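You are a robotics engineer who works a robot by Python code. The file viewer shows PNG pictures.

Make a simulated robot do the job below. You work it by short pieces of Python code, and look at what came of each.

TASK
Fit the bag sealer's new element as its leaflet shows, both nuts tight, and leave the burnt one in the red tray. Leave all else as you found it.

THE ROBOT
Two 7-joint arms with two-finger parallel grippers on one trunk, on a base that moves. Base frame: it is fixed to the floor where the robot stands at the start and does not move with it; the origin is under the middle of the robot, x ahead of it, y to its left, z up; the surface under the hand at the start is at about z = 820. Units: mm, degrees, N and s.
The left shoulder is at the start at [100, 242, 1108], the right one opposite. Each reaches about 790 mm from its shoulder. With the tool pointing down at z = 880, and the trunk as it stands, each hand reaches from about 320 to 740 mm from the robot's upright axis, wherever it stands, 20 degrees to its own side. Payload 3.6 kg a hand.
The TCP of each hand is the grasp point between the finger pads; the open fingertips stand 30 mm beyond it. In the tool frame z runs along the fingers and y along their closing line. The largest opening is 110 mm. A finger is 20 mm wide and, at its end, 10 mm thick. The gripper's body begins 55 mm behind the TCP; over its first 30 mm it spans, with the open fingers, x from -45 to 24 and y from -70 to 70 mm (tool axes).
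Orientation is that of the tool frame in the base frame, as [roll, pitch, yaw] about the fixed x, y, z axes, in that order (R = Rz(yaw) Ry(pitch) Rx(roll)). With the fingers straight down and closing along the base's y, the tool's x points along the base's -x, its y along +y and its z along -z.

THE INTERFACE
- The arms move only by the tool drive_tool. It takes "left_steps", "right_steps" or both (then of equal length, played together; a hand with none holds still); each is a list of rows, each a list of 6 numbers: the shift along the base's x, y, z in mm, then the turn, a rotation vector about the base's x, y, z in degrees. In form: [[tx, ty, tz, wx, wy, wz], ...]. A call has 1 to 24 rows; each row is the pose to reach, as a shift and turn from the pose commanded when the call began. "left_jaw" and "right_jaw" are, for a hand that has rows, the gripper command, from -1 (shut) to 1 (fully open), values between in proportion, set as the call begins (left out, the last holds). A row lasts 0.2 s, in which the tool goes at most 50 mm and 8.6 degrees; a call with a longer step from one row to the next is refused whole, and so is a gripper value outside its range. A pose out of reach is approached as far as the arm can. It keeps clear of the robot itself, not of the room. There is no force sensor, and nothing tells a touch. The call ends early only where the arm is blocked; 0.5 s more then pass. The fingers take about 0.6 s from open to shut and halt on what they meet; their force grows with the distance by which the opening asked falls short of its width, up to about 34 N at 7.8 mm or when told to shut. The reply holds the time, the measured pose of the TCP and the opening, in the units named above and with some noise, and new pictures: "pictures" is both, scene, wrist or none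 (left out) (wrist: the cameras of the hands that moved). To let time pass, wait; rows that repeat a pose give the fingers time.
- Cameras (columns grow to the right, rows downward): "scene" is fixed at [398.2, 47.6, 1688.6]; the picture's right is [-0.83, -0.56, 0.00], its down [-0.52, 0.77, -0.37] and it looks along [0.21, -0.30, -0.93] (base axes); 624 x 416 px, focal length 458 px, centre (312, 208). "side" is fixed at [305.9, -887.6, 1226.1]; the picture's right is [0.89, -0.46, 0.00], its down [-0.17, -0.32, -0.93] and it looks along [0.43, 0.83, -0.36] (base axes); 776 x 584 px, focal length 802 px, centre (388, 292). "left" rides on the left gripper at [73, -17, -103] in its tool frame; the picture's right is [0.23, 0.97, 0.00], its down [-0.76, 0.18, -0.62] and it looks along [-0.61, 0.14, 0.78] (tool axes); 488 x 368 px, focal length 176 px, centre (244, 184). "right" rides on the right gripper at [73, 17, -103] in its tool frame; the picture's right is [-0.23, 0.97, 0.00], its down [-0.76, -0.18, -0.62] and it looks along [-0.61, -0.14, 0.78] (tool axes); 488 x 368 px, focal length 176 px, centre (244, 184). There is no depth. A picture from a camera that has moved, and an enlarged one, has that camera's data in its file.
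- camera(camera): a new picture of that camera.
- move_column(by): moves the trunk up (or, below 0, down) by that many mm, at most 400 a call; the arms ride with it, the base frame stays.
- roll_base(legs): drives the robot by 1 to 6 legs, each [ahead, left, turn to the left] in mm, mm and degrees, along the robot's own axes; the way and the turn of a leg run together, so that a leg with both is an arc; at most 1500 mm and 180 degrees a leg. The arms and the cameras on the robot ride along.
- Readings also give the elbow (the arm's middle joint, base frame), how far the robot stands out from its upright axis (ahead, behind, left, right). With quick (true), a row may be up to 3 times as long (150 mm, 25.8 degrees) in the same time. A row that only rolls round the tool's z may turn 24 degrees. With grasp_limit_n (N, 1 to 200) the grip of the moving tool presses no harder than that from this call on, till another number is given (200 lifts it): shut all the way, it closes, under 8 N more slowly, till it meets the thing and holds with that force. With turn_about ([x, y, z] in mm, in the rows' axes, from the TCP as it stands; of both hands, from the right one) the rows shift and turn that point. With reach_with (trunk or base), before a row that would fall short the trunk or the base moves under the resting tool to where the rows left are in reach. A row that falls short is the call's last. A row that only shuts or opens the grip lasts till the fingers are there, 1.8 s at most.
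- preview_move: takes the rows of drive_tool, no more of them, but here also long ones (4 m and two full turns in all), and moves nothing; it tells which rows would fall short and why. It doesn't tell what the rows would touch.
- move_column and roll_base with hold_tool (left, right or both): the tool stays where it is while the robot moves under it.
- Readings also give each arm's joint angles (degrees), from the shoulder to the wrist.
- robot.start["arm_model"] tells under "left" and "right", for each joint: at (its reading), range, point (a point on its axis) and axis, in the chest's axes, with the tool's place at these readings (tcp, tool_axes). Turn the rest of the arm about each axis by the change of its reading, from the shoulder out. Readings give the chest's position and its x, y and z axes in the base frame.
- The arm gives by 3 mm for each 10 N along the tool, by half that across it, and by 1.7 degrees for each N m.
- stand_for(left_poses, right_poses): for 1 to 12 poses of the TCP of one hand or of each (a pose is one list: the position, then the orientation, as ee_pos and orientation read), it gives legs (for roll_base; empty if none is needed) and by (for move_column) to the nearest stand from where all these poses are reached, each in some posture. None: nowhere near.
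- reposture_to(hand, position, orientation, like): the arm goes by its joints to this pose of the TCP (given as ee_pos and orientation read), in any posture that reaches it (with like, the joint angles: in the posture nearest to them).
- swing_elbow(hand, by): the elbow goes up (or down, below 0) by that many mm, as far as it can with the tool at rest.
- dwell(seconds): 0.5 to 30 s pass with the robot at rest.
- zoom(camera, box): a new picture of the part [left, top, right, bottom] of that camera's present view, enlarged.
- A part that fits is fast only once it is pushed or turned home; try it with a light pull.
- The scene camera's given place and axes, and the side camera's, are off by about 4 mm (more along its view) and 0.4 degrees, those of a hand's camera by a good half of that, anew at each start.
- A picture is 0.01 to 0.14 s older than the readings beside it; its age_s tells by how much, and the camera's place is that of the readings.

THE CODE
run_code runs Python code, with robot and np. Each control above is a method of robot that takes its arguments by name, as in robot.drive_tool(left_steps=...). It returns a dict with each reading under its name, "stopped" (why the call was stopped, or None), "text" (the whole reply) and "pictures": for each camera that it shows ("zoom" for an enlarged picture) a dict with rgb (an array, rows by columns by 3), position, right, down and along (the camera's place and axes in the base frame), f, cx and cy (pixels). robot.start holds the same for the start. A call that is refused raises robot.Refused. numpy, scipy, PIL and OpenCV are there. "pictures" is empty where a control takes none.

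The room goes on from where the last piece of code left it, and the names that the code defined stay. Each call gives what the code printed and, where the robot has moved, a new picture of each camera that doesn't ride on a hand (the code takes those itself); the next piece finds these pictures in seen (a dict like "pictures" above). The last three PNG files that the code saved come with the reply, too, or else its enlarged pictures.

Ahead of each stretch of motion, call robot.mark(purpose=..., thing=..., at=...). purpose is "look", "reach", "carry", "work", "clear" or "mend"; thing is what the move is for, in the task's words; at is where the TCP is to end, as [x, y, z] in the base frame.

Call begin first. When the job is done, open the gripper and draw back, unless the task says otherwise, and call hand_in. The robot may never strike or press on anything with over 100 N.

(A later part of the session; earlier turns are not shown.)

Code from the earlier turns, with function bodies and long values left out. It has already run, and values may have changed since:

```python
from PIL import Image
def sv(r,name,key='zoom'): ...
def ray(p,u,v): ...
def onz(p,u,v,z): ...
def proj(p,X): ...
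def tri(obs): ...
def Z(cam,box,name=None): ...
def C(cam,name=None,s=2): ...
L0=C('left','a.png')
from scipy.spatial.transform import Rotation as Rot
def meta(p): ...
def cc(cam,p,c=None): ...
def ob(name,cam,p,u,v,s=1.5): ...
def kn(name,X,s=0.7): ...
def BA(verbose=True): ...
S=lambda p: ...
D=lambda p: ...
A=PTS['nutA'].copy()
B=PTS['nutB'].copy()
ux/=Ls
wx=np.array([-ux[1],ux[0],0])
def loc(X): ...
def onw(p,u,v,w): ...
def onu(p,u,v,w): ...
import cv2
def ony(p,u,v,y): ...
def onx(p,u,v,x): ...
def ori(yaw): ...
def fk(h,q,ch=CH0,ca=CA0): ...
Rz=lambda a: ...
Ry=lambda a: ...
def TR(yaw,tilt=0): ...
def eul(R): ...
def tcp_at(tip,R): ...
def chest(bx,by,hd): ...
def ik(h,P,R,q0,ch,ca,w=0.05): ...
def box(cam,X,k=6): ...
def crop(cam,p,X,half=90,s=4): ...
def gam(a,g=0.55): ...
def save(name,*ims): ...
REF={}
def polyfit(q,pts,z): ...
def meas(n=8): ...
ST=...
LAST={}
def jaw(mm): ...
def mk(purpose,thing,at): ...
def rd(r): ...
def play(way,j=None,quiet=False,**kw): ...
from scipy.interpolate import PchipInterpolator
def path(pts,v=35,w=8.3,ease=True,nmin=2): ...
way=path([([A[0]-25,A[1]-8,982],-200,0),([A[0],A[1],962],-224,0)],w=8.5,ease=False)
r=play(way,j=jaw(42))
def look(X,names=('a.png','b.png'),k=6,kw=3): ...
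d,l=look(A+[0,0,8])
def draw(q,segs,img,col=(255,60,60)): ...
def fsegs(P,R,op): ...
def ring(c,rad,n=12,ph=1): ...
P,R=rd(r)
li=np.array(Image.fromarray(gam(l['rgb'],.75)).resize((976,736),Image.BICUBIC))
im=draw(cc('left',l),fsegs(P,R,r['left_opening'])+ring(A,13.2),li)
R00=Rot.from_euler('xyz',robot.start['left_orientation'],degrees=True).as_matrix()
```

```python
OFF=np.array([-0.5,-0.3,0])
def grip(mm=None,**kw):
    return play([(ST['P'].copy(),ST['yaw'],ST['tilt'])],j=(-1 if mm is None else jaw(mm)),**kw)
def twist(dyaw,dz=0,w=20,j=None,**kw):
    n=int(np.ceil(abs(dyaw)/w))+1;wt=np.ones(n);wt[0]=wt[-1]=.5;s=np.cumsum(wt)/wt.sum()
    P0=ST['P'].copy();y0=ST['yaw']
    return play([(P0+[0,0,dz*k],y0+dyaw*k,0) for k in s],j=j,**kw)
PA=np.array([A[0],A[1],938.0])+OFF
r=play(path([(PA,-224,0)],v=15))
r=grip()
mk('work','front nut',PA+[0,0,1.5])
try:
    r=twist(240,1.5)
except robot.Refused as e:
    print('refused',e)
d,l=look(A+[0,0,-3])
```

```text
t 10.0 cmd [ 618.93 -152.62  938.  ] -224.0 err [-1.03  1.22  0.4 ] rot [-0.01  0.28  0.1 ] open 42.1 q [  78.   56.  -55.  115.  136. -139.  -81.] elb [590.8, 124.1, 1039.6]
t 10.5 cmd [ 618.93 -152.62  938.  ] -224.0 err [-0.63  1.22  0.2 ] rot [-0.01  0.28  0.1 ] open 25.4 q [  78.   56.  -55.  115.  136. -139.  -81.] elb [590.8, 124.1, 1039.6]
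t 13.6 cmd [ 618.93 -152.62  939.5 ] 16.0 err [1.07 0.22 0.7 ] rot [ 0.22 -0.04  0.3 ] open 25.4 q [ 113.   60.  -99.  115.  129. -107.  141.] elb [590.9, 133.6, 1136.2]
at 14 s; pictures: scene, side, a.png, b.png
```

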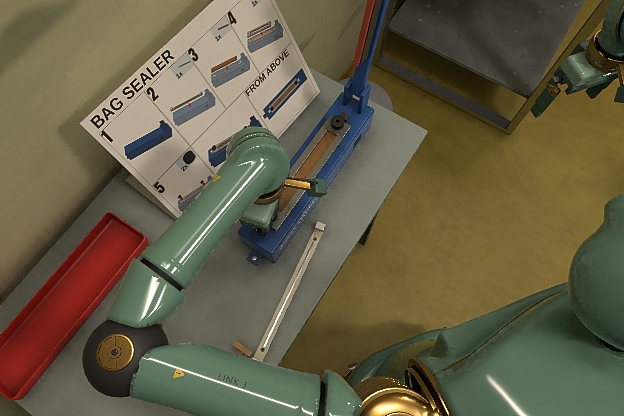

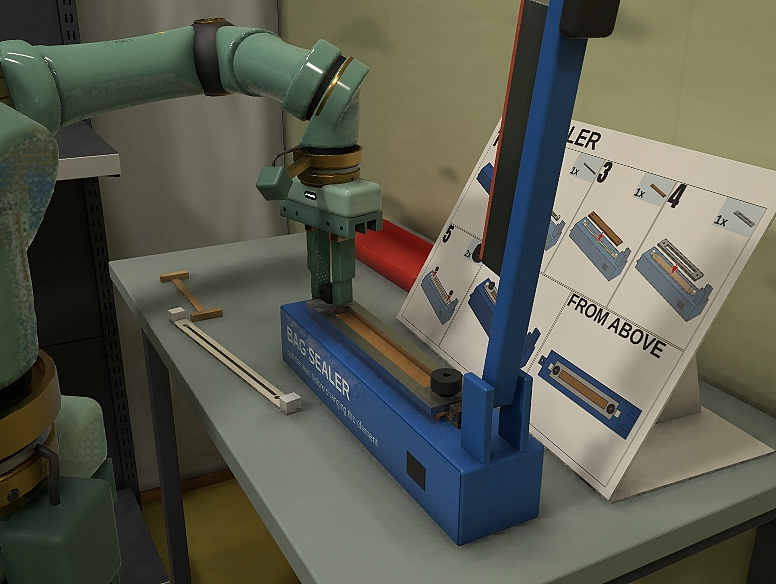

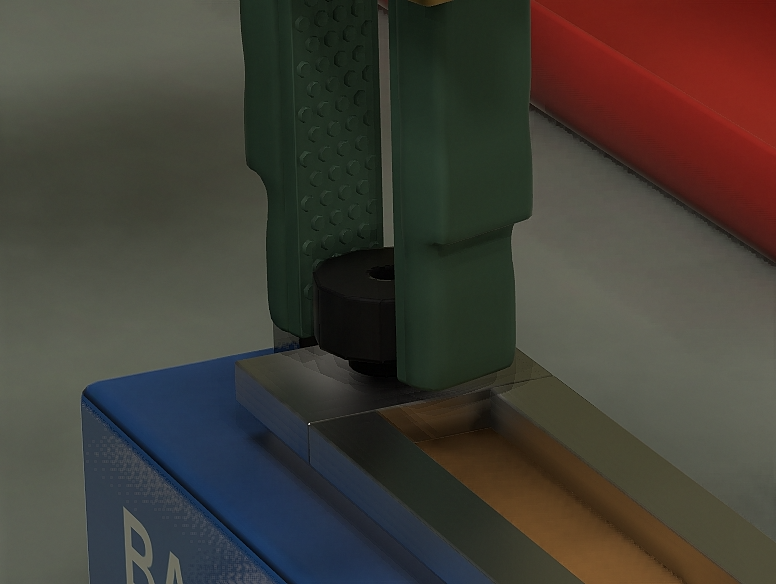

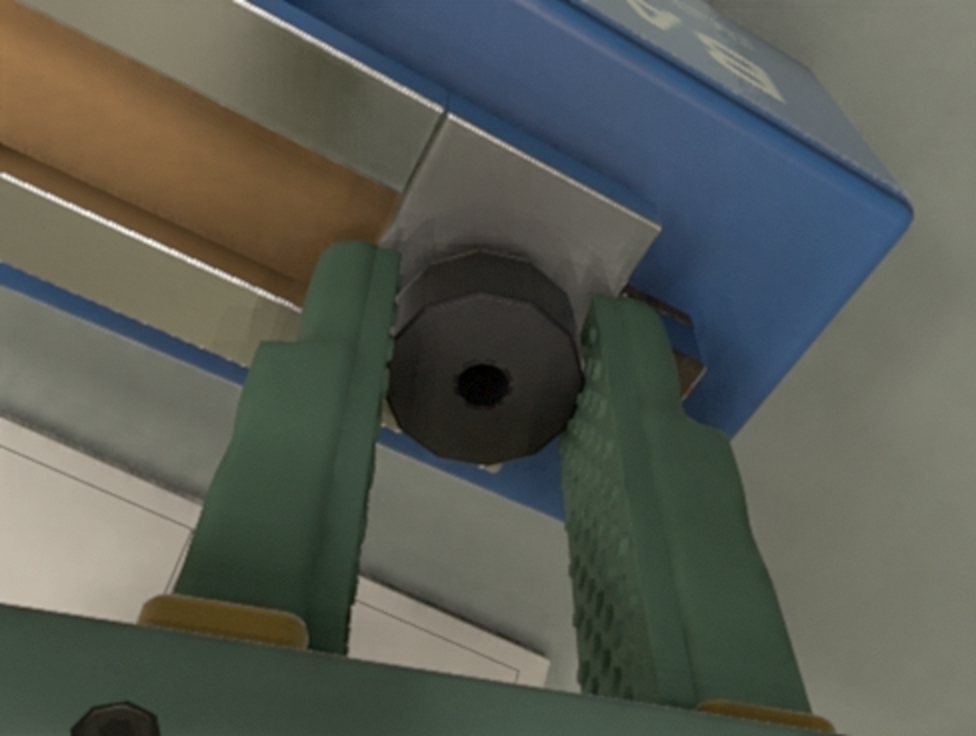

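```python
def nutcmp(n,X,name='a.png',half=110,s=3):
    d=Z('side',box('side',X))
    qa=crop('side',REF[n,'side'],X-[0,0,6],half,s);qb=crop('side',d,X-[0,0,6],half,s)
    ims=[]
    for q in (qa,qb):
        im=gam(q['rgb'],.45).copy()
        for dz in range(-2,10,2):
            u,v=proj(q,X+[0,0,dz]);cv2.line(im,(int(u)-6,int(v)),(int(u)+6,int(v)),(255,0,0) if dz else (0,255,0),1)
        ims.append(im)
    save(name,*ims);return qa,qb
qa,qb=nutcmp('A',A); print(proj(qa,A),proj(qa,A+[0,0,1]))
```

```text
[326.95 234.02] [326.54 218.17]
at 14 s; pictures: a.png
```

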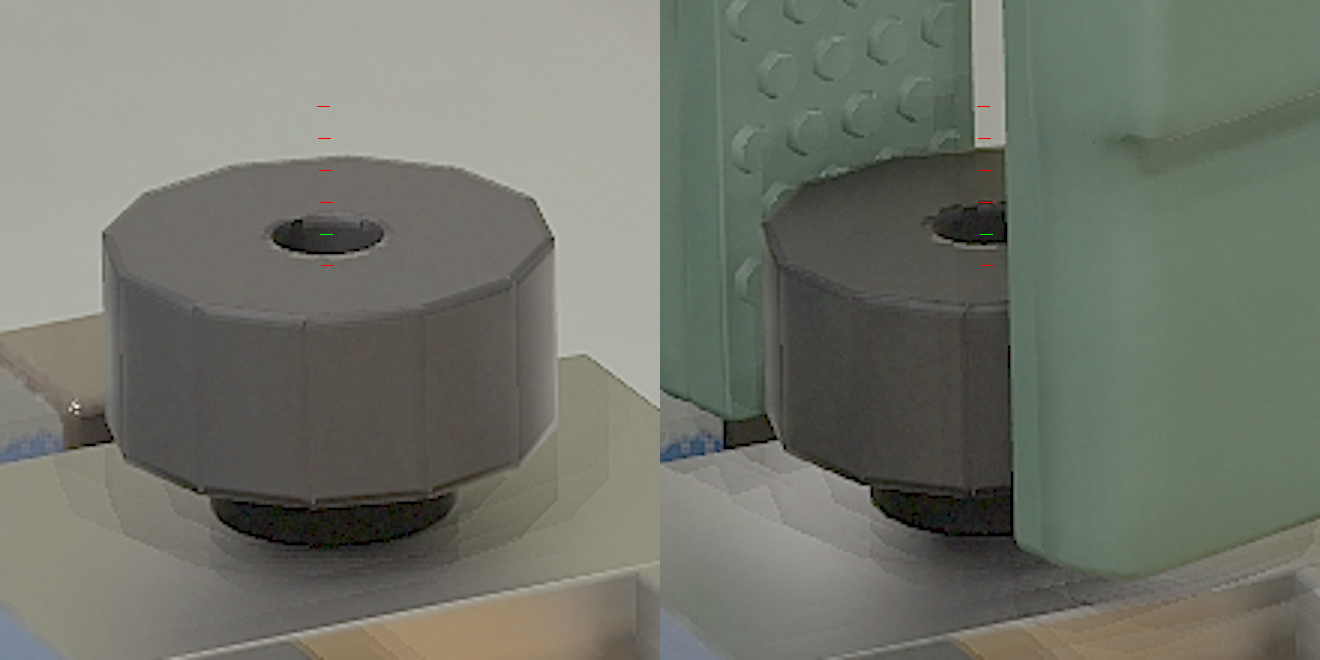

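```python
print(robot.preview_move(left_steps=[[0,0,0,0,0,a] for a in (15,-60,-120,-180,-240,-300,-315)])['text'])
TURN={'A':240.0,'B':0.0}
def strokeA(y0,y1,zg,dz,op=34):
    grip(op,quiet=True)
    twist(y0-ST['yaw'],zg-ST['P'][2],w=23.5,quiet=True)
    r0=grip()
    r=twist(y1-y0,dz,w=23.5); TURN['A']+=y1-y0
    return r
r=strokeA(-284,31,938.7,2.2)
qa,qb=nutcmp('A',A);print(TURN)
```

```text
every row is in reach
t 18.4 cmd [ 618.93 -152.62  938.7 ] -284.0 err [ 0.77 -0.18  0.7 ] rot [0.24 0.15 0.2 ] open 25.2 q [  78.   55.  -54.  115.  138. -141. -139.] elb [589.6, 121.4, 1038.7]
t 22.0 cmd [ 618.93 -152.62  940.9 ] 31.0 err [ 0.37  0.12 -1.6 ] rot [ 0.14 -0.03  0.1 ] open 25.2 q [ 122.   59. -108.  115.  129. -101.  152.] elb [589.0, 131.2, 1155.6]
{'A': 555.0, 'B': 0.0}
at 22 s; pictures: scene, side, a.png
```

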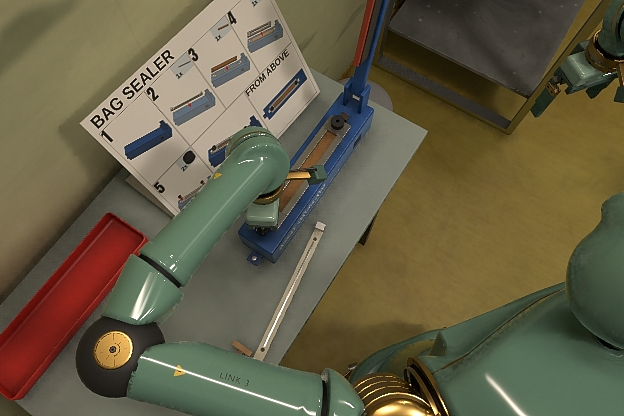

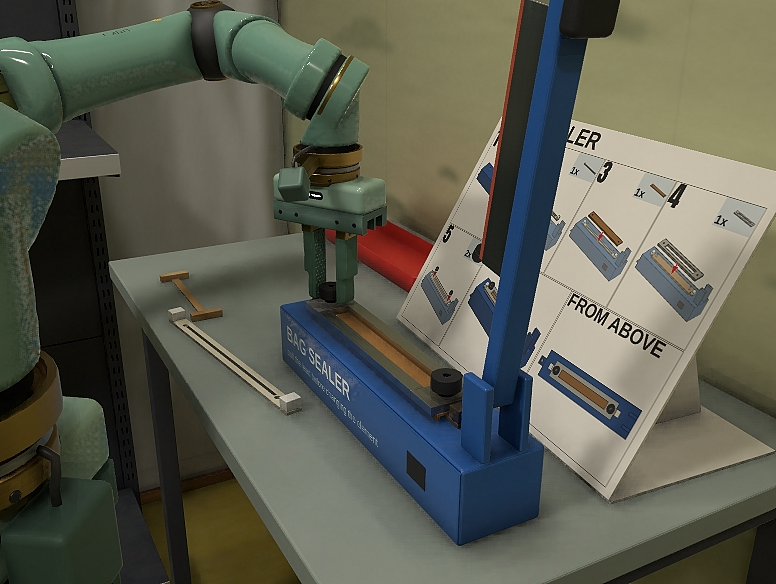

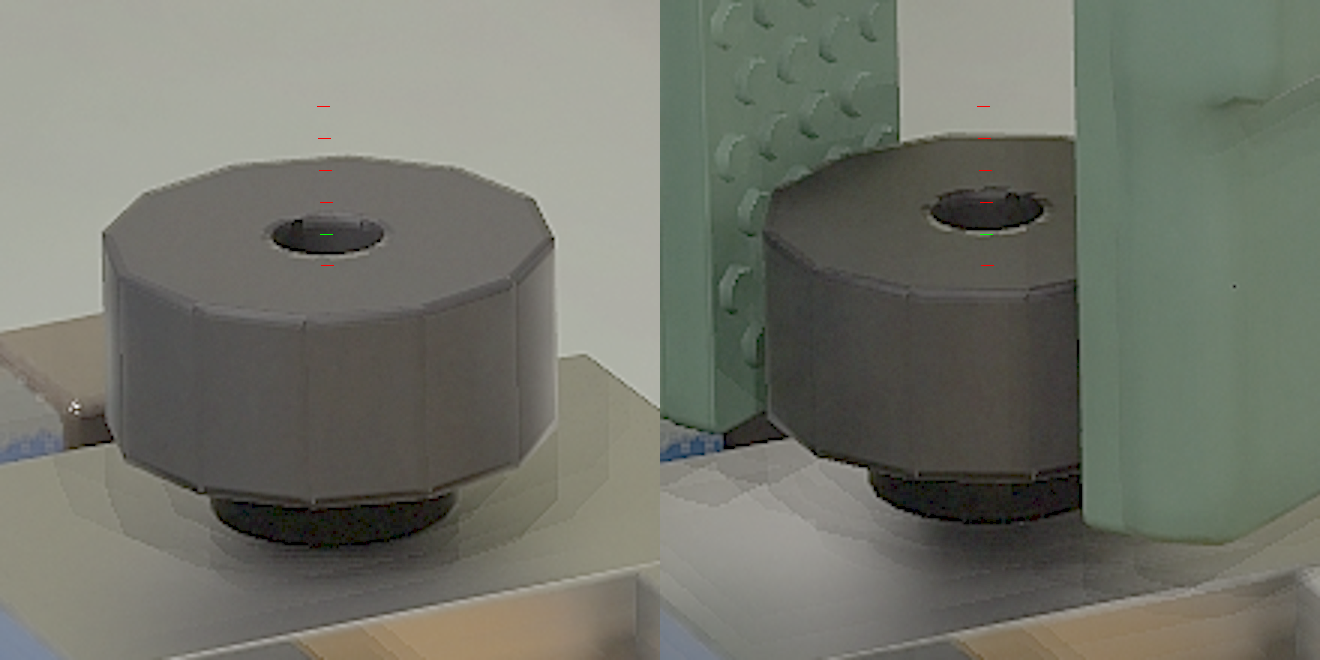

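```python
r=strokeA(-299,31,939.5,2.4)
qa,qb=nutcmp('A',A);print(TURN)
```

```text
t 26.6 cmd [ 618.93 -152.62  939.5 ] -299.0 err [ 0.07 -1.08  0.7 ] rot [0.05 0.09 0.3 ] open 25.2 q [  76.   54.  -52.  115.  139. -143. -153.] elb [589.0, 121.0, 1034.8]
t 30.2 cmd [ 618.93 -152.62  941.9 ] 31.0 err [-0.43 -0.98 -2.3 ] rot [0.21 0.24 0.3 ] open 25.2 q [ 121.   59. -108.  115.  129. -101.  152.] elb [591.1, 132.5, 1157.6]
{'A': 885.0, 'B': 0.0}
at 30 s; pictures: scene, side, a.png
```

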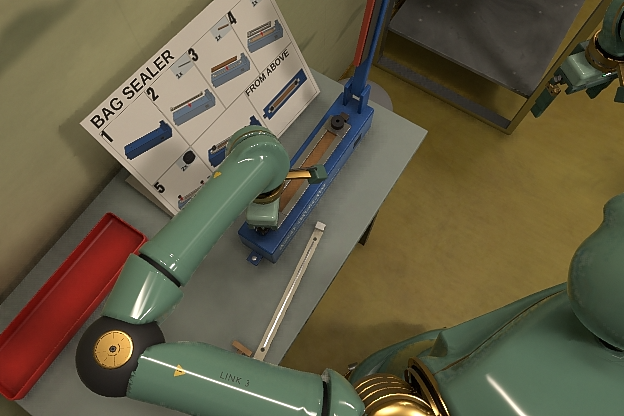

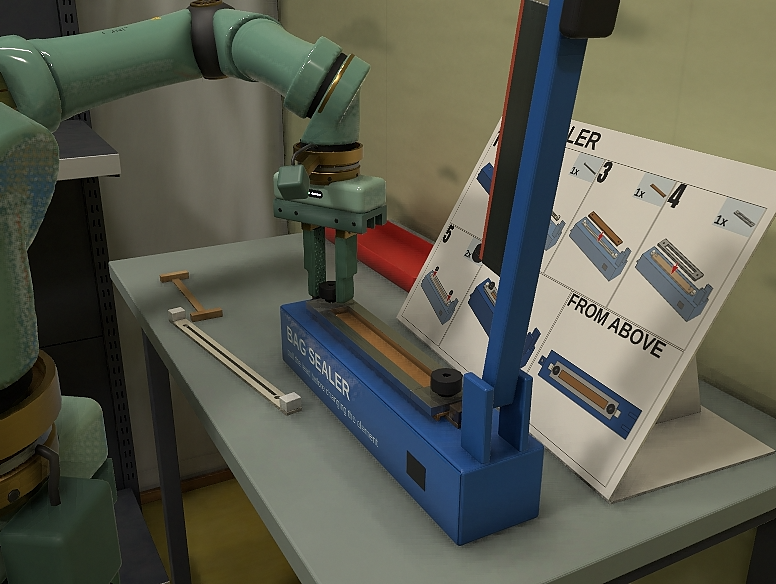

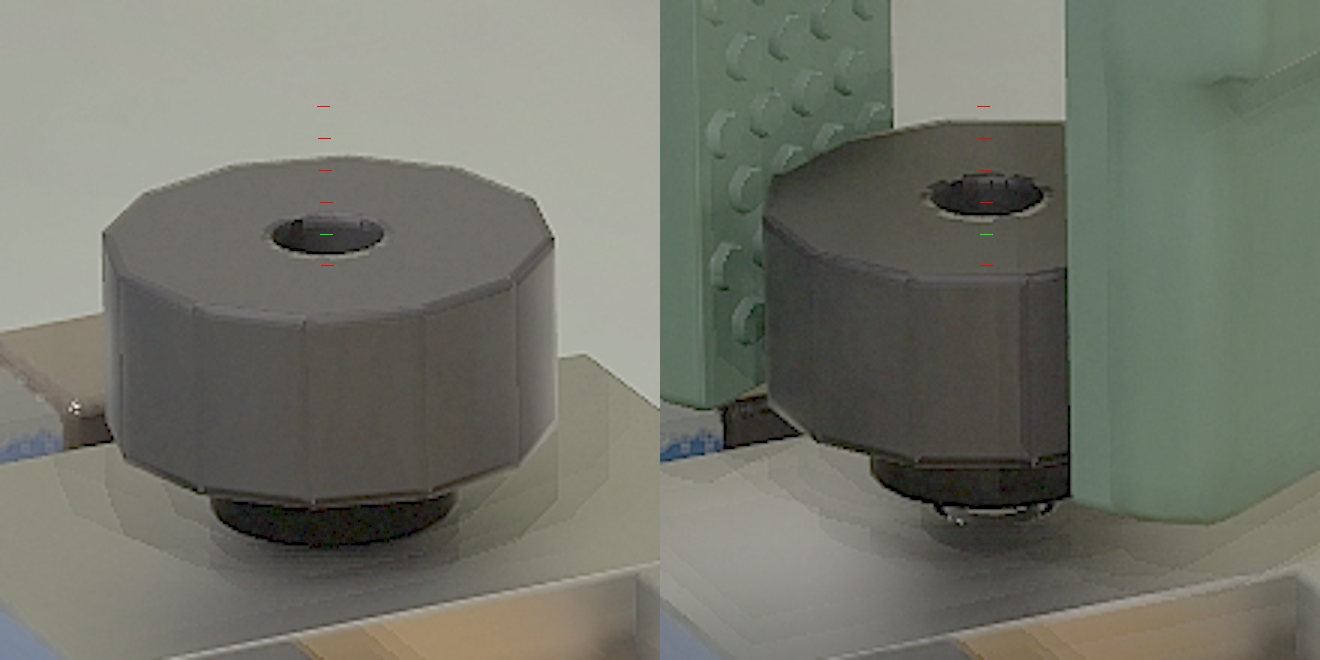

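```python
r=strokeA(-299,31,940.4,2.4)
qa,qb=nutcmp('A',A);print(TURN)
```

```text
t 34.9 cmd [ 618.93 -152.62  940.4 ] -299.0 err [-0.03 -0.38  1.  ] rot [0.14 0.04 0.1 ] open 25.2 q [  76.   54.  -52.  115.  139. -143. -153.] elb [586.6, 116.8, 1033.2]
t 38.5 cmd [ 618.93 -152.62  942.8 ] 31.0 err [ 1.27  0.12 -1.  ] rot [0.34 0.21 0.2 ] open 25.2 q [ 122.   59. -109.  115.  130. -101.  152.] elb [586.3, 135.0, 1158.0]
{'A': 1215.0, 'B': 0.0}
at 38 s; pictures: scene, side, a.png
```

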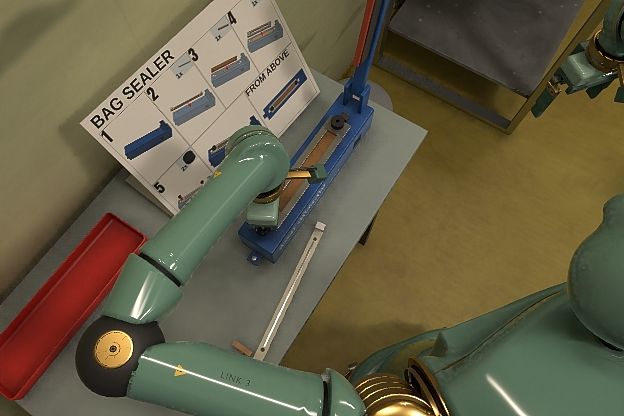

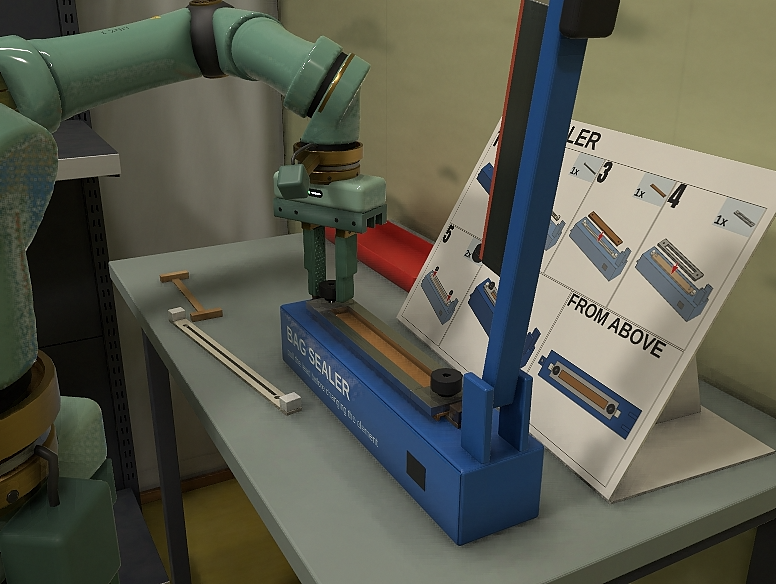

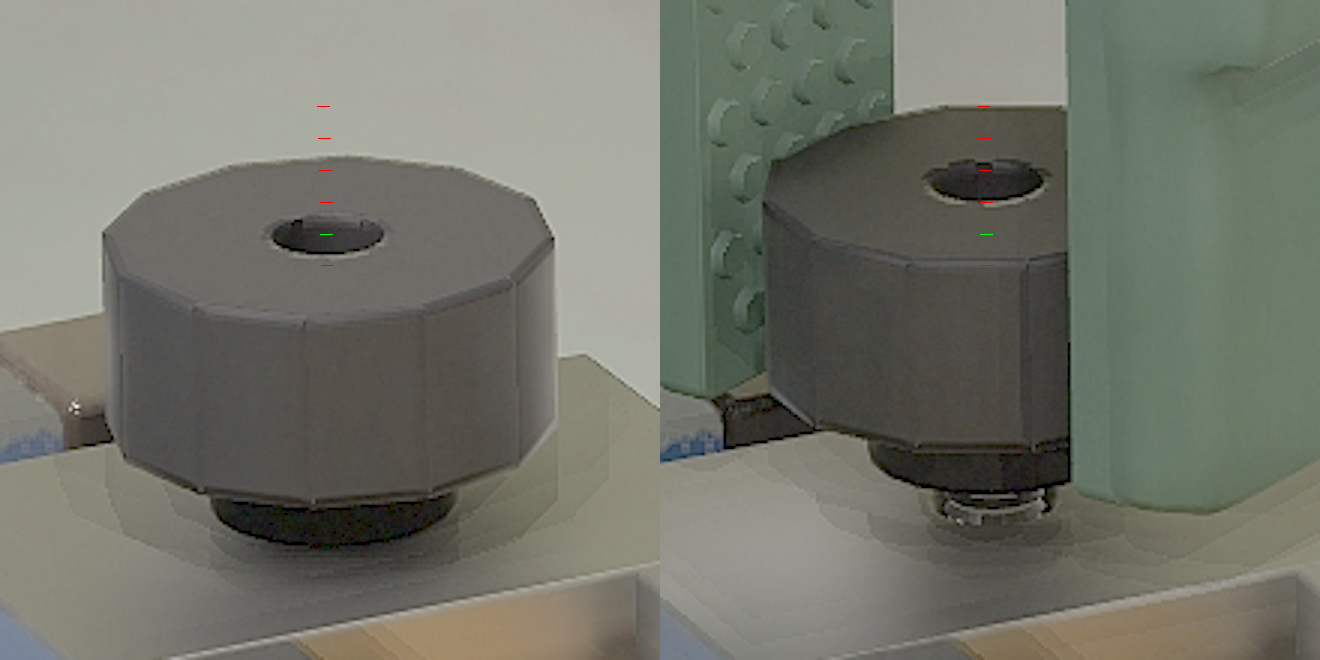

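```python
r=strokeA(-299,31,941.3,2.4)
qa,qb=nutcmp('A',A);print(TURN)
```

```text
t 43.6 cmd [ 618.93 -152.62  941.3 ] -299.0 err [ 0.07 -0.08 -0.9 ] rot [ 0.18  0.13 -0.3 ] open 25.5 q [  77.   55.  -52.  115.  139. -143. -153.] elb [589.9, 118.9, 1036.8]
t 47.2 cmd [ 618.93 -152.62  943.7 ] 31.0 err [-0.83 -1.08 -0.3 ] rot [ 0.05 -0.09  0.2 ] open 25.1 q [ 123.   59. -109.  115.  129. -101.  152.] elb [588.0, 131.2, 1162.9]
{'A': 1545.0, 'B': 0.0}
at 47 s; pictures: scene, side, a.png
```

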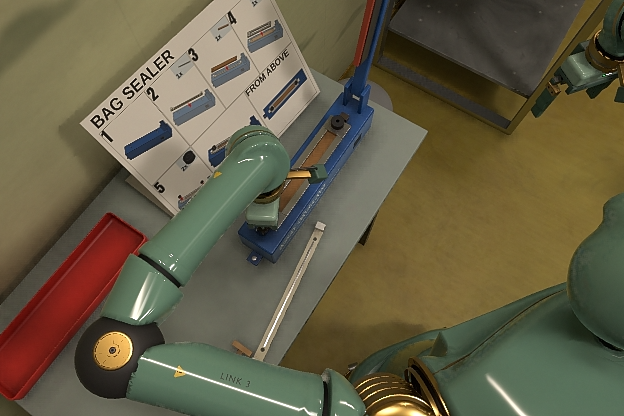

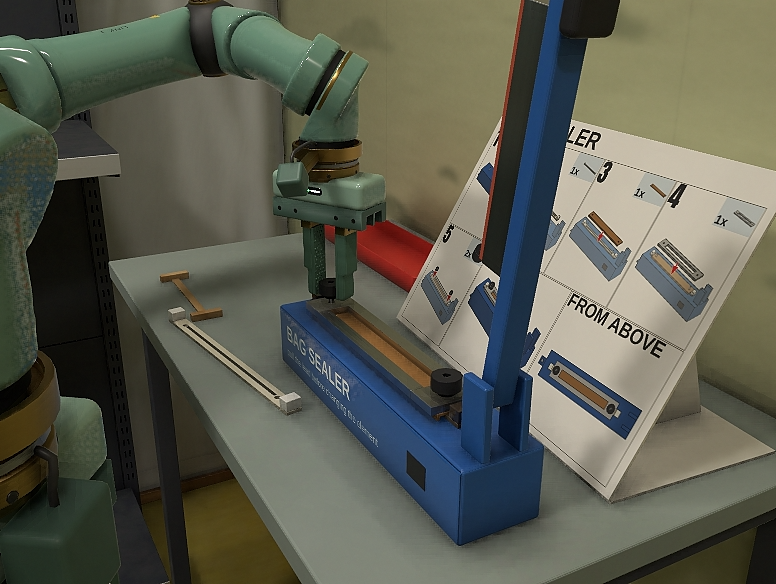

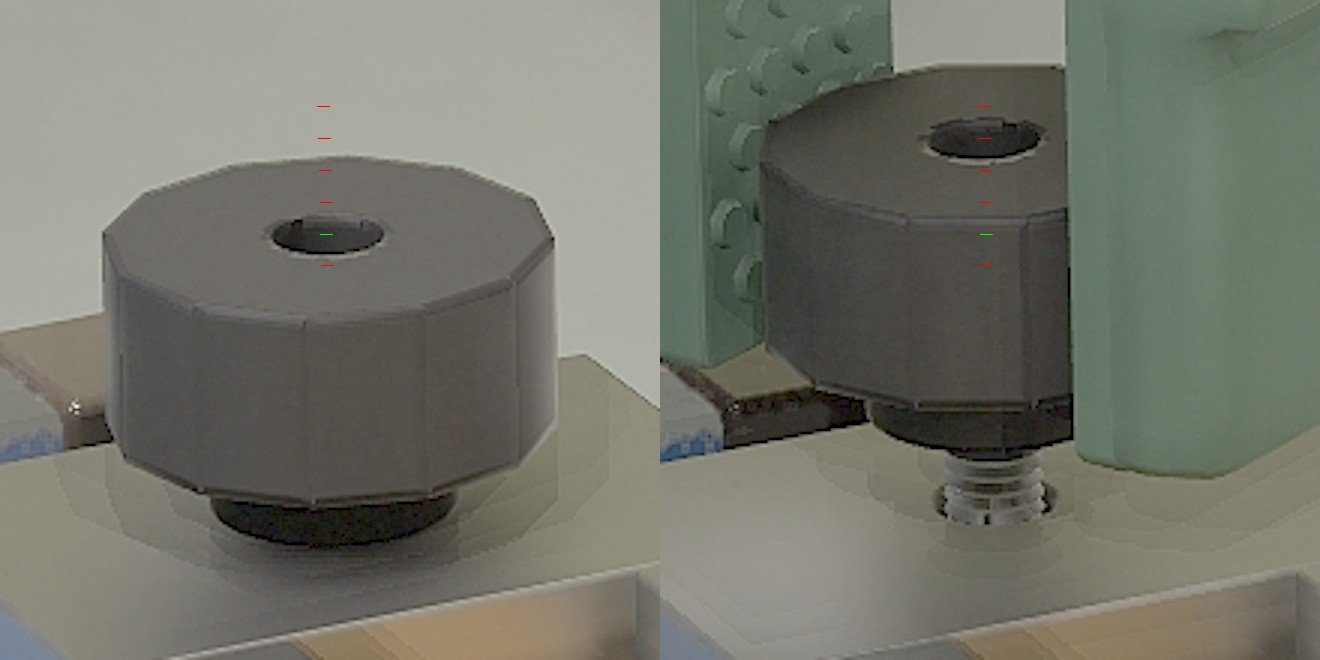

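```python
def W(u,w,z): return np.array([A[0],A[1],0])+u*ux+w*wx+[0,0,z]
la=np.radians(10);ev=np.array([np.sin(la),np.cos(la)]);en=np.array([np.cos(la),-np.sin(la)])
obs=[]
for s in np.arange(0,182,2.):
    for n in np.arange(0,36,2.):
        for w in (-6,0,6):
            q=np.array([274.5,1037])+s*ev+n*en;obs.append(W(q[0],w,q[1]))
for s in np.arange(-15,330,2.):
    for n in (0,7,15):
        for w in (-13,-6,0,6,13):
            q=np.array([296.5,955])+s*ev+n*en;obs.append(W(q[0],w,q[1]))
for z in np.arange(891,954,3.):
    for w in (-21,-14,14,21): obs.append(W(284,w,z))
obs=np.array(obs)
def clear(P,R,op=34):
    Q=(obs-P)@R
    def bx(lo,hi): return np.linalg.norm(np.maximum(np.maximum(np.array(lo)-Q,Q-np.array(hi)),0),axis=1).min()
    def cy(r,z0,z1): return np.hypot(np.maximum(np.hypot(Q[:,0],Q[:,1])-r,0),np.maximum(np.maximum(z0-Q[:,2],Q[:,2]-z1),0)).min()
    d=dict(body=bx([-24,-57,-101],[24,57,-55]),motor=bx([-48,-17,-101],[-23,17,-60]),ring=cy(39,-190,-100),wrist=np.linalg.norm(Q-[0,0,-190],axis=1).min()-56,cam=bx([30,-44,-140],[102,4,-86]),fing=bx([-12,-op/2-16,-55],[12,op/2+16,30]))
    k=min(d,key=d.get);return k,round(float(d[k]),1)
def poseB(yaw,tilt,zt,off=OFF,zc=5):
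    R=TR(yaw,tilt);c=np.array([B[0],B[1],zt+zc])+off   # pad centre line passes the nut axis zc above the tip
    tip=c+R[:,2]*zc/np.cos(np.radians(tilt));return tip-30*R[:,2]
r=LAST['r'];ch,ca=np.array(r['chest position']),np.array(r['chest axes'])
for tilt in (15,20,25):
    print('tilt',tilt)
    q=np.array([110,20,-100,70,140,-100,-60.])
    for yaw in (-209,-194,-179,-164,-134,-89,-44,-14,1,16,31):
        zt=907.5+10*np.sin(np.radians(tilt))
        P=poseB(yaw,tilt,zt);q,e,el=ik('left',P,TR(yaw,tilt),q,ch,ca)
        print('  ',yaw,clear(P,TR(yaw,tilt)),clear(P+[0,0,6],TR(yaw,tilt)),np.round(q),round(e,1))
```

```text
tilt 15
   -209 ('wrist', -3.5) ('wrist', -2.8) [ 108.    7. -100.   44.  152. -122.  -94.] 0.1
   -194 ('body', 0.0) ('body', 0.0) [ 109.   10. -100.   48.  152. -116.  -82.] 0.0
   -179 ('body', 0.7) ('body', 0.0) [ 109.   14. -100.   54.  150. -110.  -69.] 0.0
   -164 ('body', 12.8) ('body', 11.2) [ 109.   17. -100.   59.  147. -103.  -56.] 0.0
   -134 ('motor', 20.8) ('motor', 19.8) [ 110.   24. -100.   71.  138.  -91.  -27.] 0.0
   -89 ('motor', 27.2) ('motor', 25.7) [ 111.   28. -100.   85.  121.  -83.   26.] 0.0
   -44 ('motor', 20.8) ('motor', 19.7) [112.  25. -99.  88. 112. -91.  83.] 0.0
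   -14 ('body', 13.8) ('body', 12.2) [ 111.   20.  -99.   84.  114. -101.  118.] 0.0
   1 ('body', 1.7) ('body', 0.2) [ 111.   17.  -99.   81.  117. -106.  134.] 0.0
   16 ('body', 0.0) ('body', 0.0) [ 111.   14.  -99.   76.  121. -111.  149.] 0.0
   31 ('wrist', -2.6) ('wrist', -2.0) [ 110.   11.  -99.   71.  125. -115.  164.] 0.0
tilt 20
   -209 ('body', 0.0) ('body', 0.0) [ 107.    1. -100.   30.  160. -132.  -95.] 0.2
   -194 ('body', 0.0) ('body', 0.0) [ 107.    6. -100.   38.  159. -124.  -83.] 0.0
   -179 ('body', 10.6) ('body', 8.5) [ 108.   12. -100.   47.  157. -114.  -71.] 0.0
   -164 ('body', 21.6) ('body', 20.4) [ 109.   17. -100.   55.  152. -105.  -59.] 0.0
   -134 ('fing', 22.1) ('fing', 22.1) [ 110.   26. -100.   71.  141.  -88.  -31.] 0.0
   -89 ('motor', 35.9) ('motor', 33.9) [ 111.   31. -100.   89.  117.  -76.   25.] 0.0
   -44 ('fing', 22.1) ('fing', 22.1) [ 111.   27. -100.   94.  105.  -88.   86.] 0.0
   -14 ('body', 21.9) ('body', 21.4) [ 111.   20.  -99.   89.  109. -101.  122.] 0.0
   1 ('body', 11.6) ('body', 9.5) [ 111.   17.  -99.   84.  113. -108.  139.] 0.0
   16 ('body', 0.0) ('body', 0.0) [ 110.   13.  -99.   78.  118. -114.  154.] 0.0
   31 ('body', 0.0) ('body', 0.0) [ 110.    9.  -99.   71.  124. -120.  168.] 0.0
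tilt 25
   -209 ('body', 0.0) ('body', 0.0) [ 104.   -7.  -95.   12.  164. -145.  -95.] 6.1
   -194 ('body', 5.5) ('body', 3.1) [ 104.   -1.  -94.   21.  164. -137.  -82.] 0.1
   -179 ('body', 17.5) ('body', 17.5) [ 105.    9.  -94.   38.  160. -123.  -70.] 0.1
   -164 ('fing', 21.6) ('fing', 21.6) [ 105.   17.  -94.   51.  154. -110.  -59.] 0.0
   -134 ('fing', 22.1) ('fing', 22.1) [106.  28. -94.  71. 140. -88. -32.] 0.0
   -89 ('fing', 41.5) ('motor', 41.3) [106.  35. -94.  92. 111. -74.  25.] 0.0
   -44 ('fing', 22.1) ('fing', 22.1) [106.  29. -94.  98.  97. -90.  91.] 0.0
   -14 ('fing', 22.0) ('fing', 22.0) [ 106.   21.  -94.   92.  103. -108.  128.] 0.0
   1 ('body', 17.6) ('body', 18.4) [ 106.   16.  -93.   87.  108. -116.  145.] 0.0
   16 ('body', 6.4) ('body', 4.1) [ 106.   12.  -93.   79.  114. -124.  161.] 0.0
   31 ('body', 0.0) ('body', 0.0) [ 109.    8.  -99.   71.  123. -125.  172.] 0.0
at 47 s; pictures: none, as the robot has not moved
```

```python
NA=np.array([520,-280,854.3]);NB=np.array([520,-350,0])
mk('carry','front nut',NA)
P=ST['P'].copy()
way=path([(P+[0,0,9],31,0),(P+[-12,-8,22],18,0),([545,-235,945],-50,0),([521,-278,880],-89,0),(NA+[0,0,7],-89,0)],v=32)+[(NA+[0,0,2.5],-89,0),(NA,-89,0)]
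r=play(way)
d,l=look(NA-[0,0,22])
```

```text
t 51.4 cmd [ 520.  -280.   854.3] -89 err [ 0.4 -1.1 -0.2] rot [-0.2 -0.   0.1] open 25.1 q [  93.   34.  -90.  111.  114. -106.   58.] elb [608.8, -3.7, 1059.0]
at 51 s; pictures: scene, side, a.png, b.png
```

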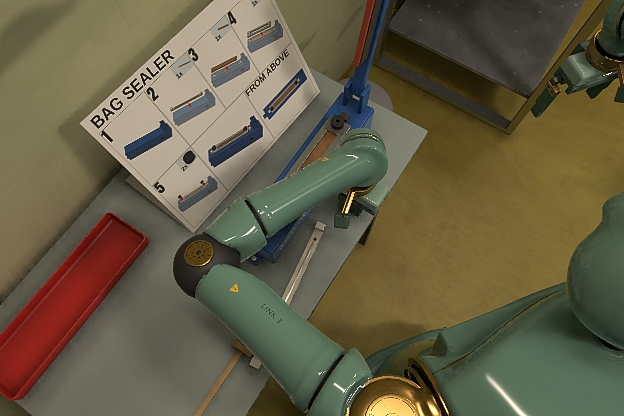

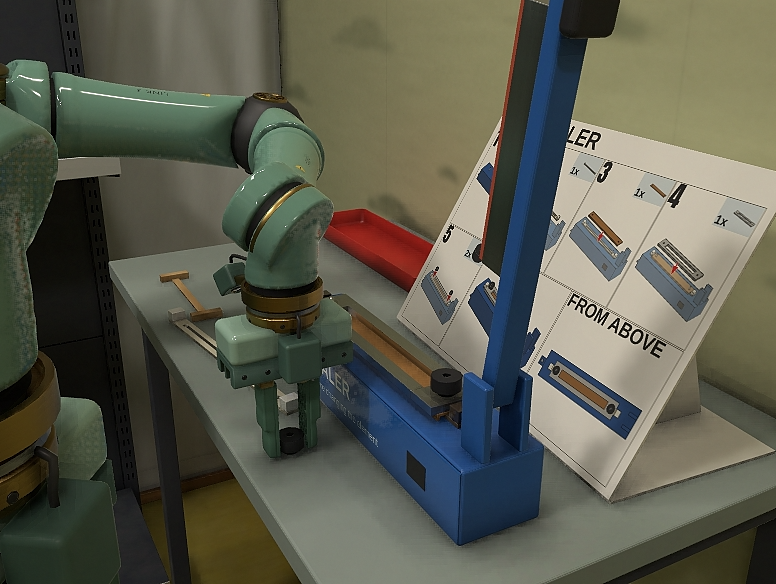

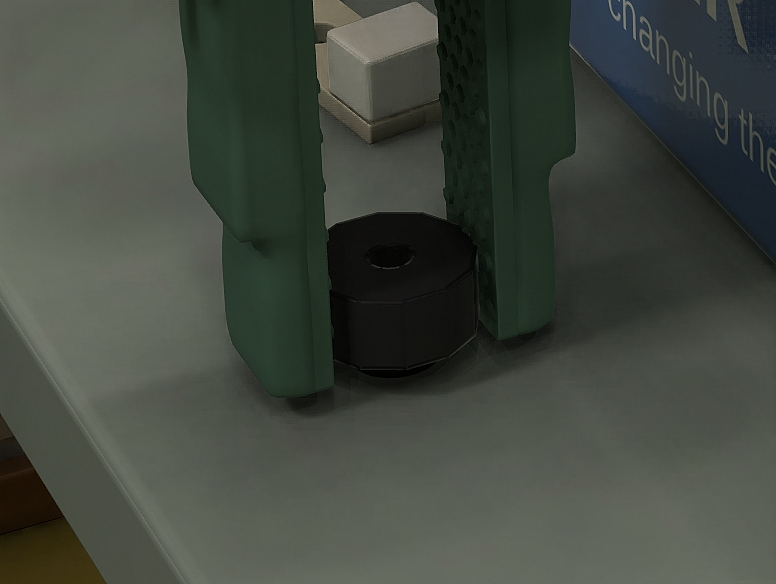

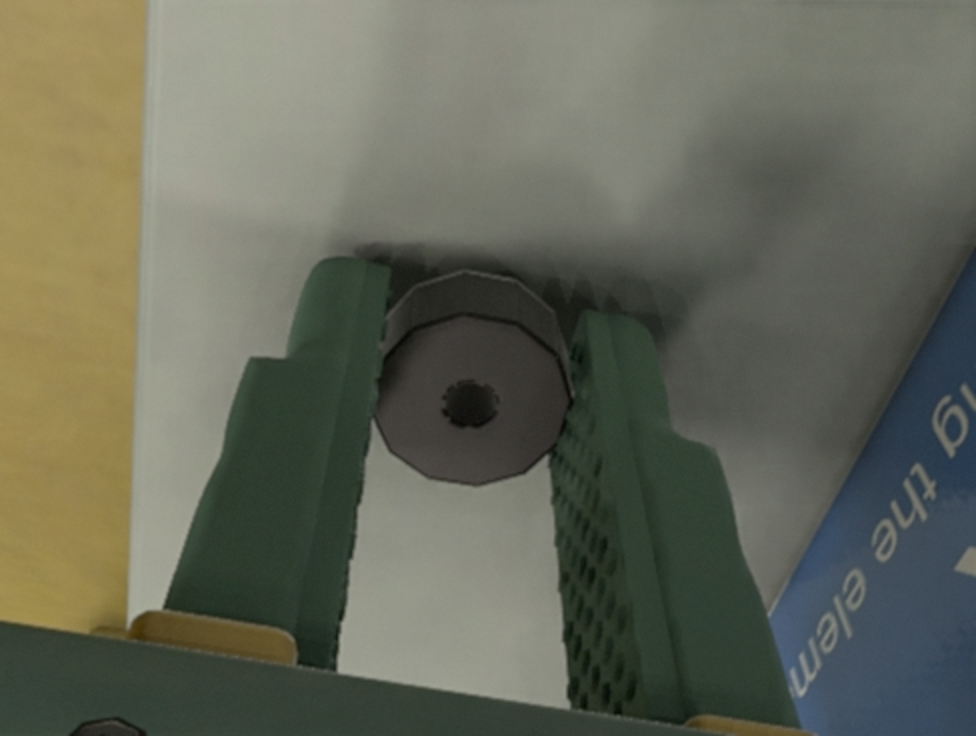

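```python
print('before',onz(D(d),391,256,838.2))
mk('clear','front nut',NA+[0,0,40])
r=grip(38,quiet=True)
d2=Z('side',box('side',NA-[0,0,22]))
ZT=907.5+10*np.sin(np.radians(20))
PB=poseB(-164,20,ZT)
mk('reach','rear nut',PB)
way=path([(NA+[0,0,25],-89,0),([530,-295,945],-110,6),([585,-345,975],-145,16),(PB+[0,2,30],-164,20),(PB+[0,0,19],-164,20)],v=32)
print(min(clear(P,TR(y,t),38)[1] for P,y,t in way),len(way))
r=play(way)
d,l=look(B+[0,0,5])
P,R=rd(r)
im=draw(D(d),fsegs(ST['P'],ST['R0'],r['left_opening'])+ring(B,13.2),gam(d['rgb']));Image.fromarray(im).resize((1164,876),Image.BICUBIC).save('a.png')
Image.fromarray(gam(d2['rgb'])).save('c.png')
```

```text
before [ 520.89 -279.62  838.2 ]
11.5 12
t 54.8 cmd [ 631.13 -379.24  958.11] -164.0 err [-0.93  0.04  1.39] rot [-0.24  0.14 -0.13] open 38.0 q [  95.   15.  -64.   56.  138. -131.  -39.] elb [579.0, -103.8, 1074.6]
at 55 s; pictures: scene, side, b.png, a.png, c.png
```

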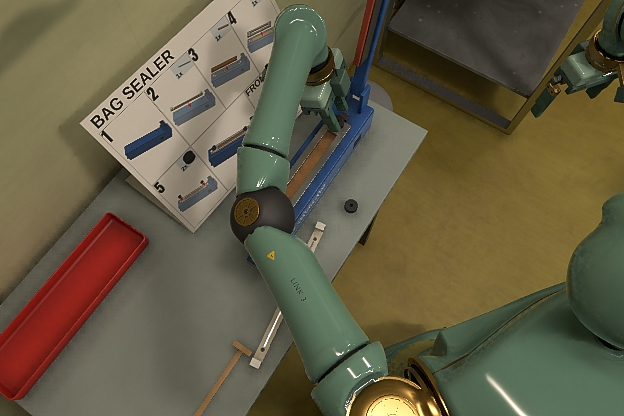

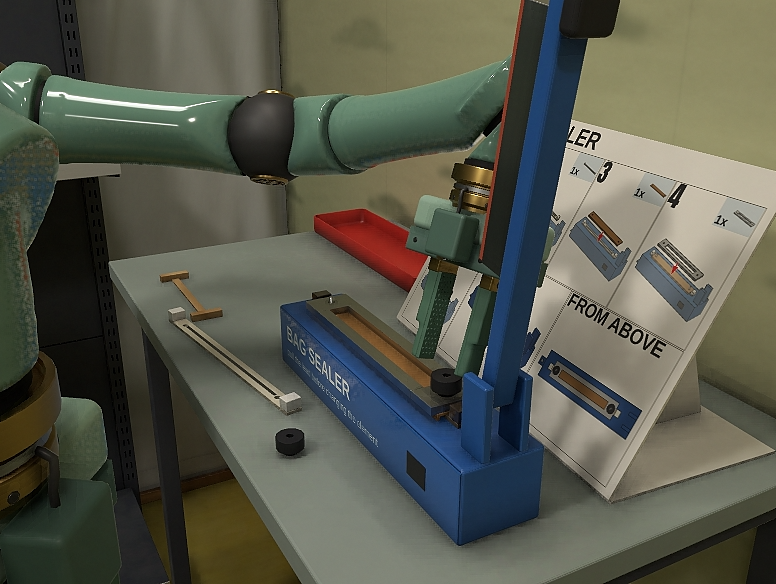

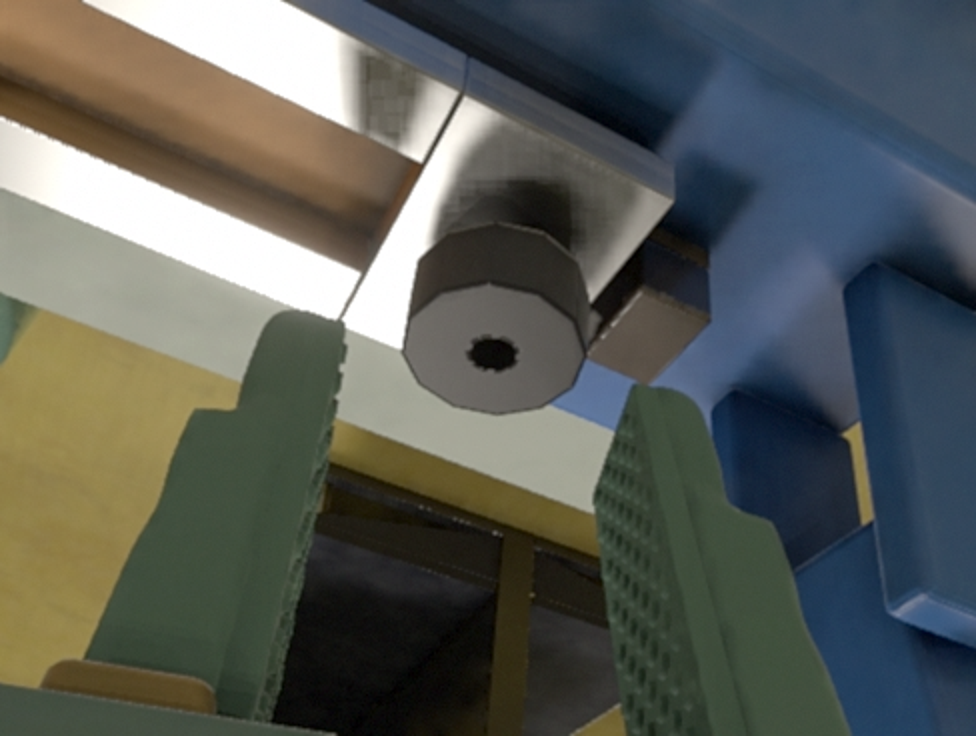

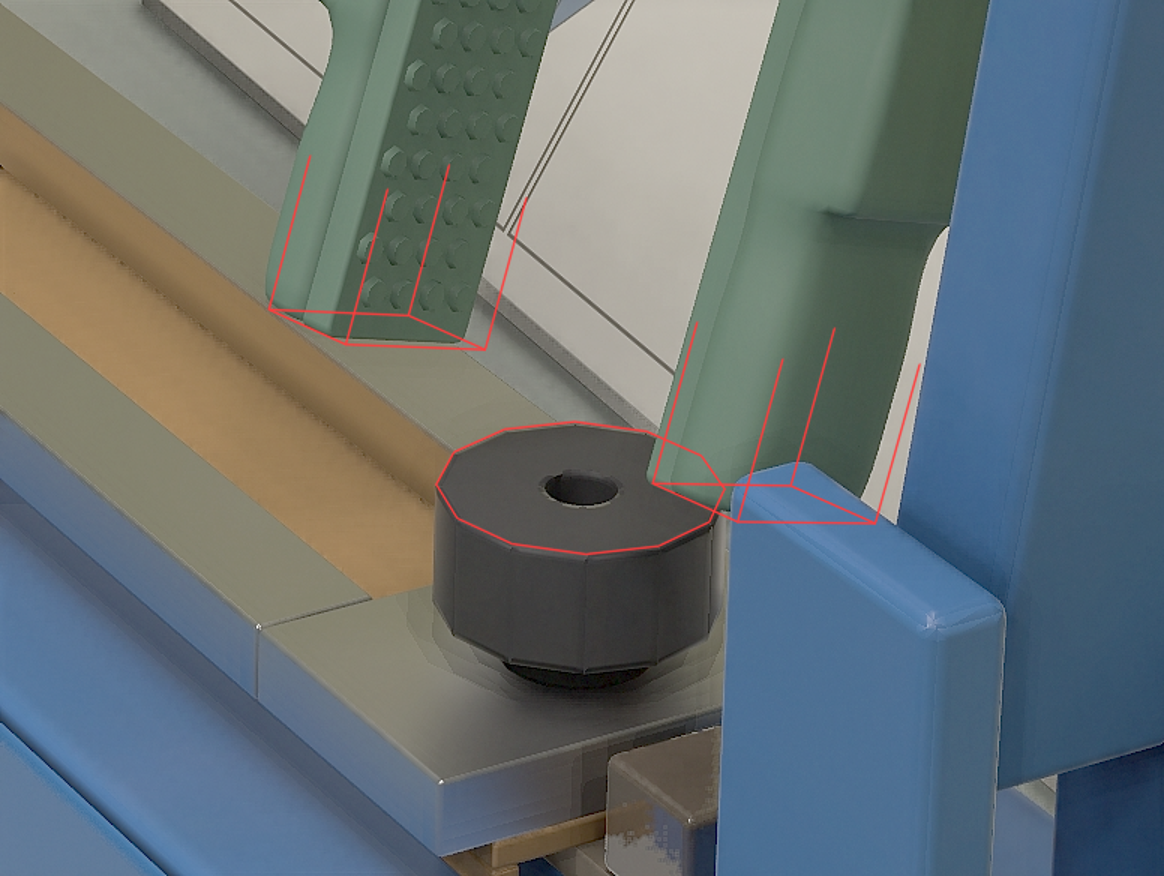

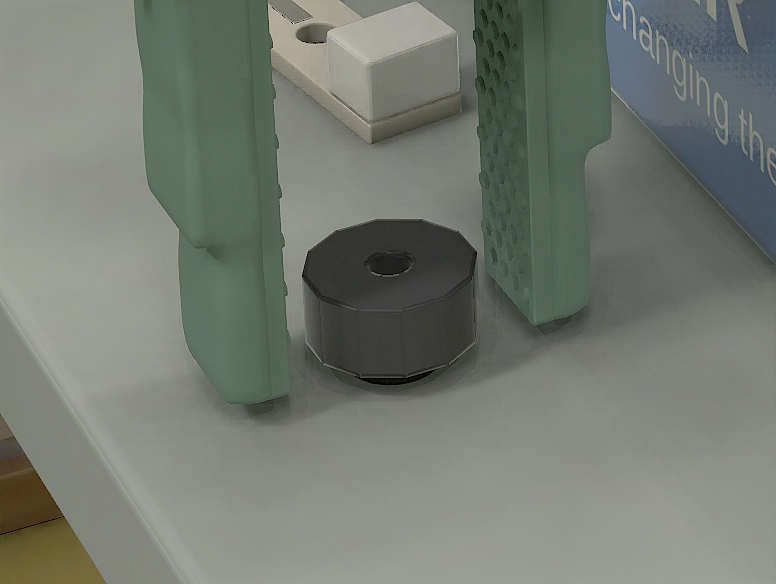

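```python
def darkblob(cam,X,name=None):
    p=Z(cam,box(cam,X));q=crop(cam,p,X,60 if cam=='scene' else 110,5 if cam=='scene' else 3);return q
qn1=darkblob('scene',np.array([520,-280,838.]));qn2=darkblob('side',np.array([520,-280,838.]))
save('c.png',gam(qn1['rgb'],.45),gam(qn2['rgb'][:600],.45))
OB=np.array([0.2,-0.2,0])
def cone(y1,dz=0,j=None,w=8.4,**kw):
    y0=ST['yaw'];z0=ST['zt'];n=int(np.ceil(abs(y1-y0)/w+0.8));wt=np.ones(n);wt[0]=wt[-1]=.6;s=np.cumsum(wt)/wt.sum()
    way=[(poseB(y0+(y1-y0)*k,20,z0+dz*k,OB),y0+(y1-y0)*k,20) for k in s];ST['zt']=z0+dz
    return play(way,j=j,**kw)
ST['zt']=ZT
r=play(path([(poseB(-164,20,ZT,OB),-164,20)],v=12))
r=grip()
mk('work','rear nut',poseB(1,20,ZT+0.5,OB))
r=cone(1,0.5);TURN['B']+=165
qa,qb=nutcmp('B',B,half=130)
l=look(B,names=(None,'b.png'),kw=2)[1]
```

```text
t 55.8 cmd [ 631.83 -379.14  939.11] -164.0 err [0.87 0.04 1.09] rot [-0.18 -0.05 -0.03] open 38.0 q [  93.   15.  -64.   56.  135. -129.  -41.] elb [580.0, -100.9, 1064.4]
t 56.3 cmd [ 631.83 -379.14  939.11] -164.0 err [-0.33 -0.66 -0.61] rot [-0.36 -0.1   0.04] open 25.0 q [  92.   15.  -64.   56.  135. -129.  -41.] elb [577.0, -98.0, 1061.9]
t 60.9 cmd [ 615.28 -381.62  939.61] 1.0 err [-0.08 -0.98  0.49] rot [0.28 0.   0.1 ] open 25.0 q [ 107.   17.  -94.   83.  112. -113.  140.] elb [583.3, -96.1, 1127.4]
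at 61 s; pictures: scene, side, c.png, a.png, b.png
```

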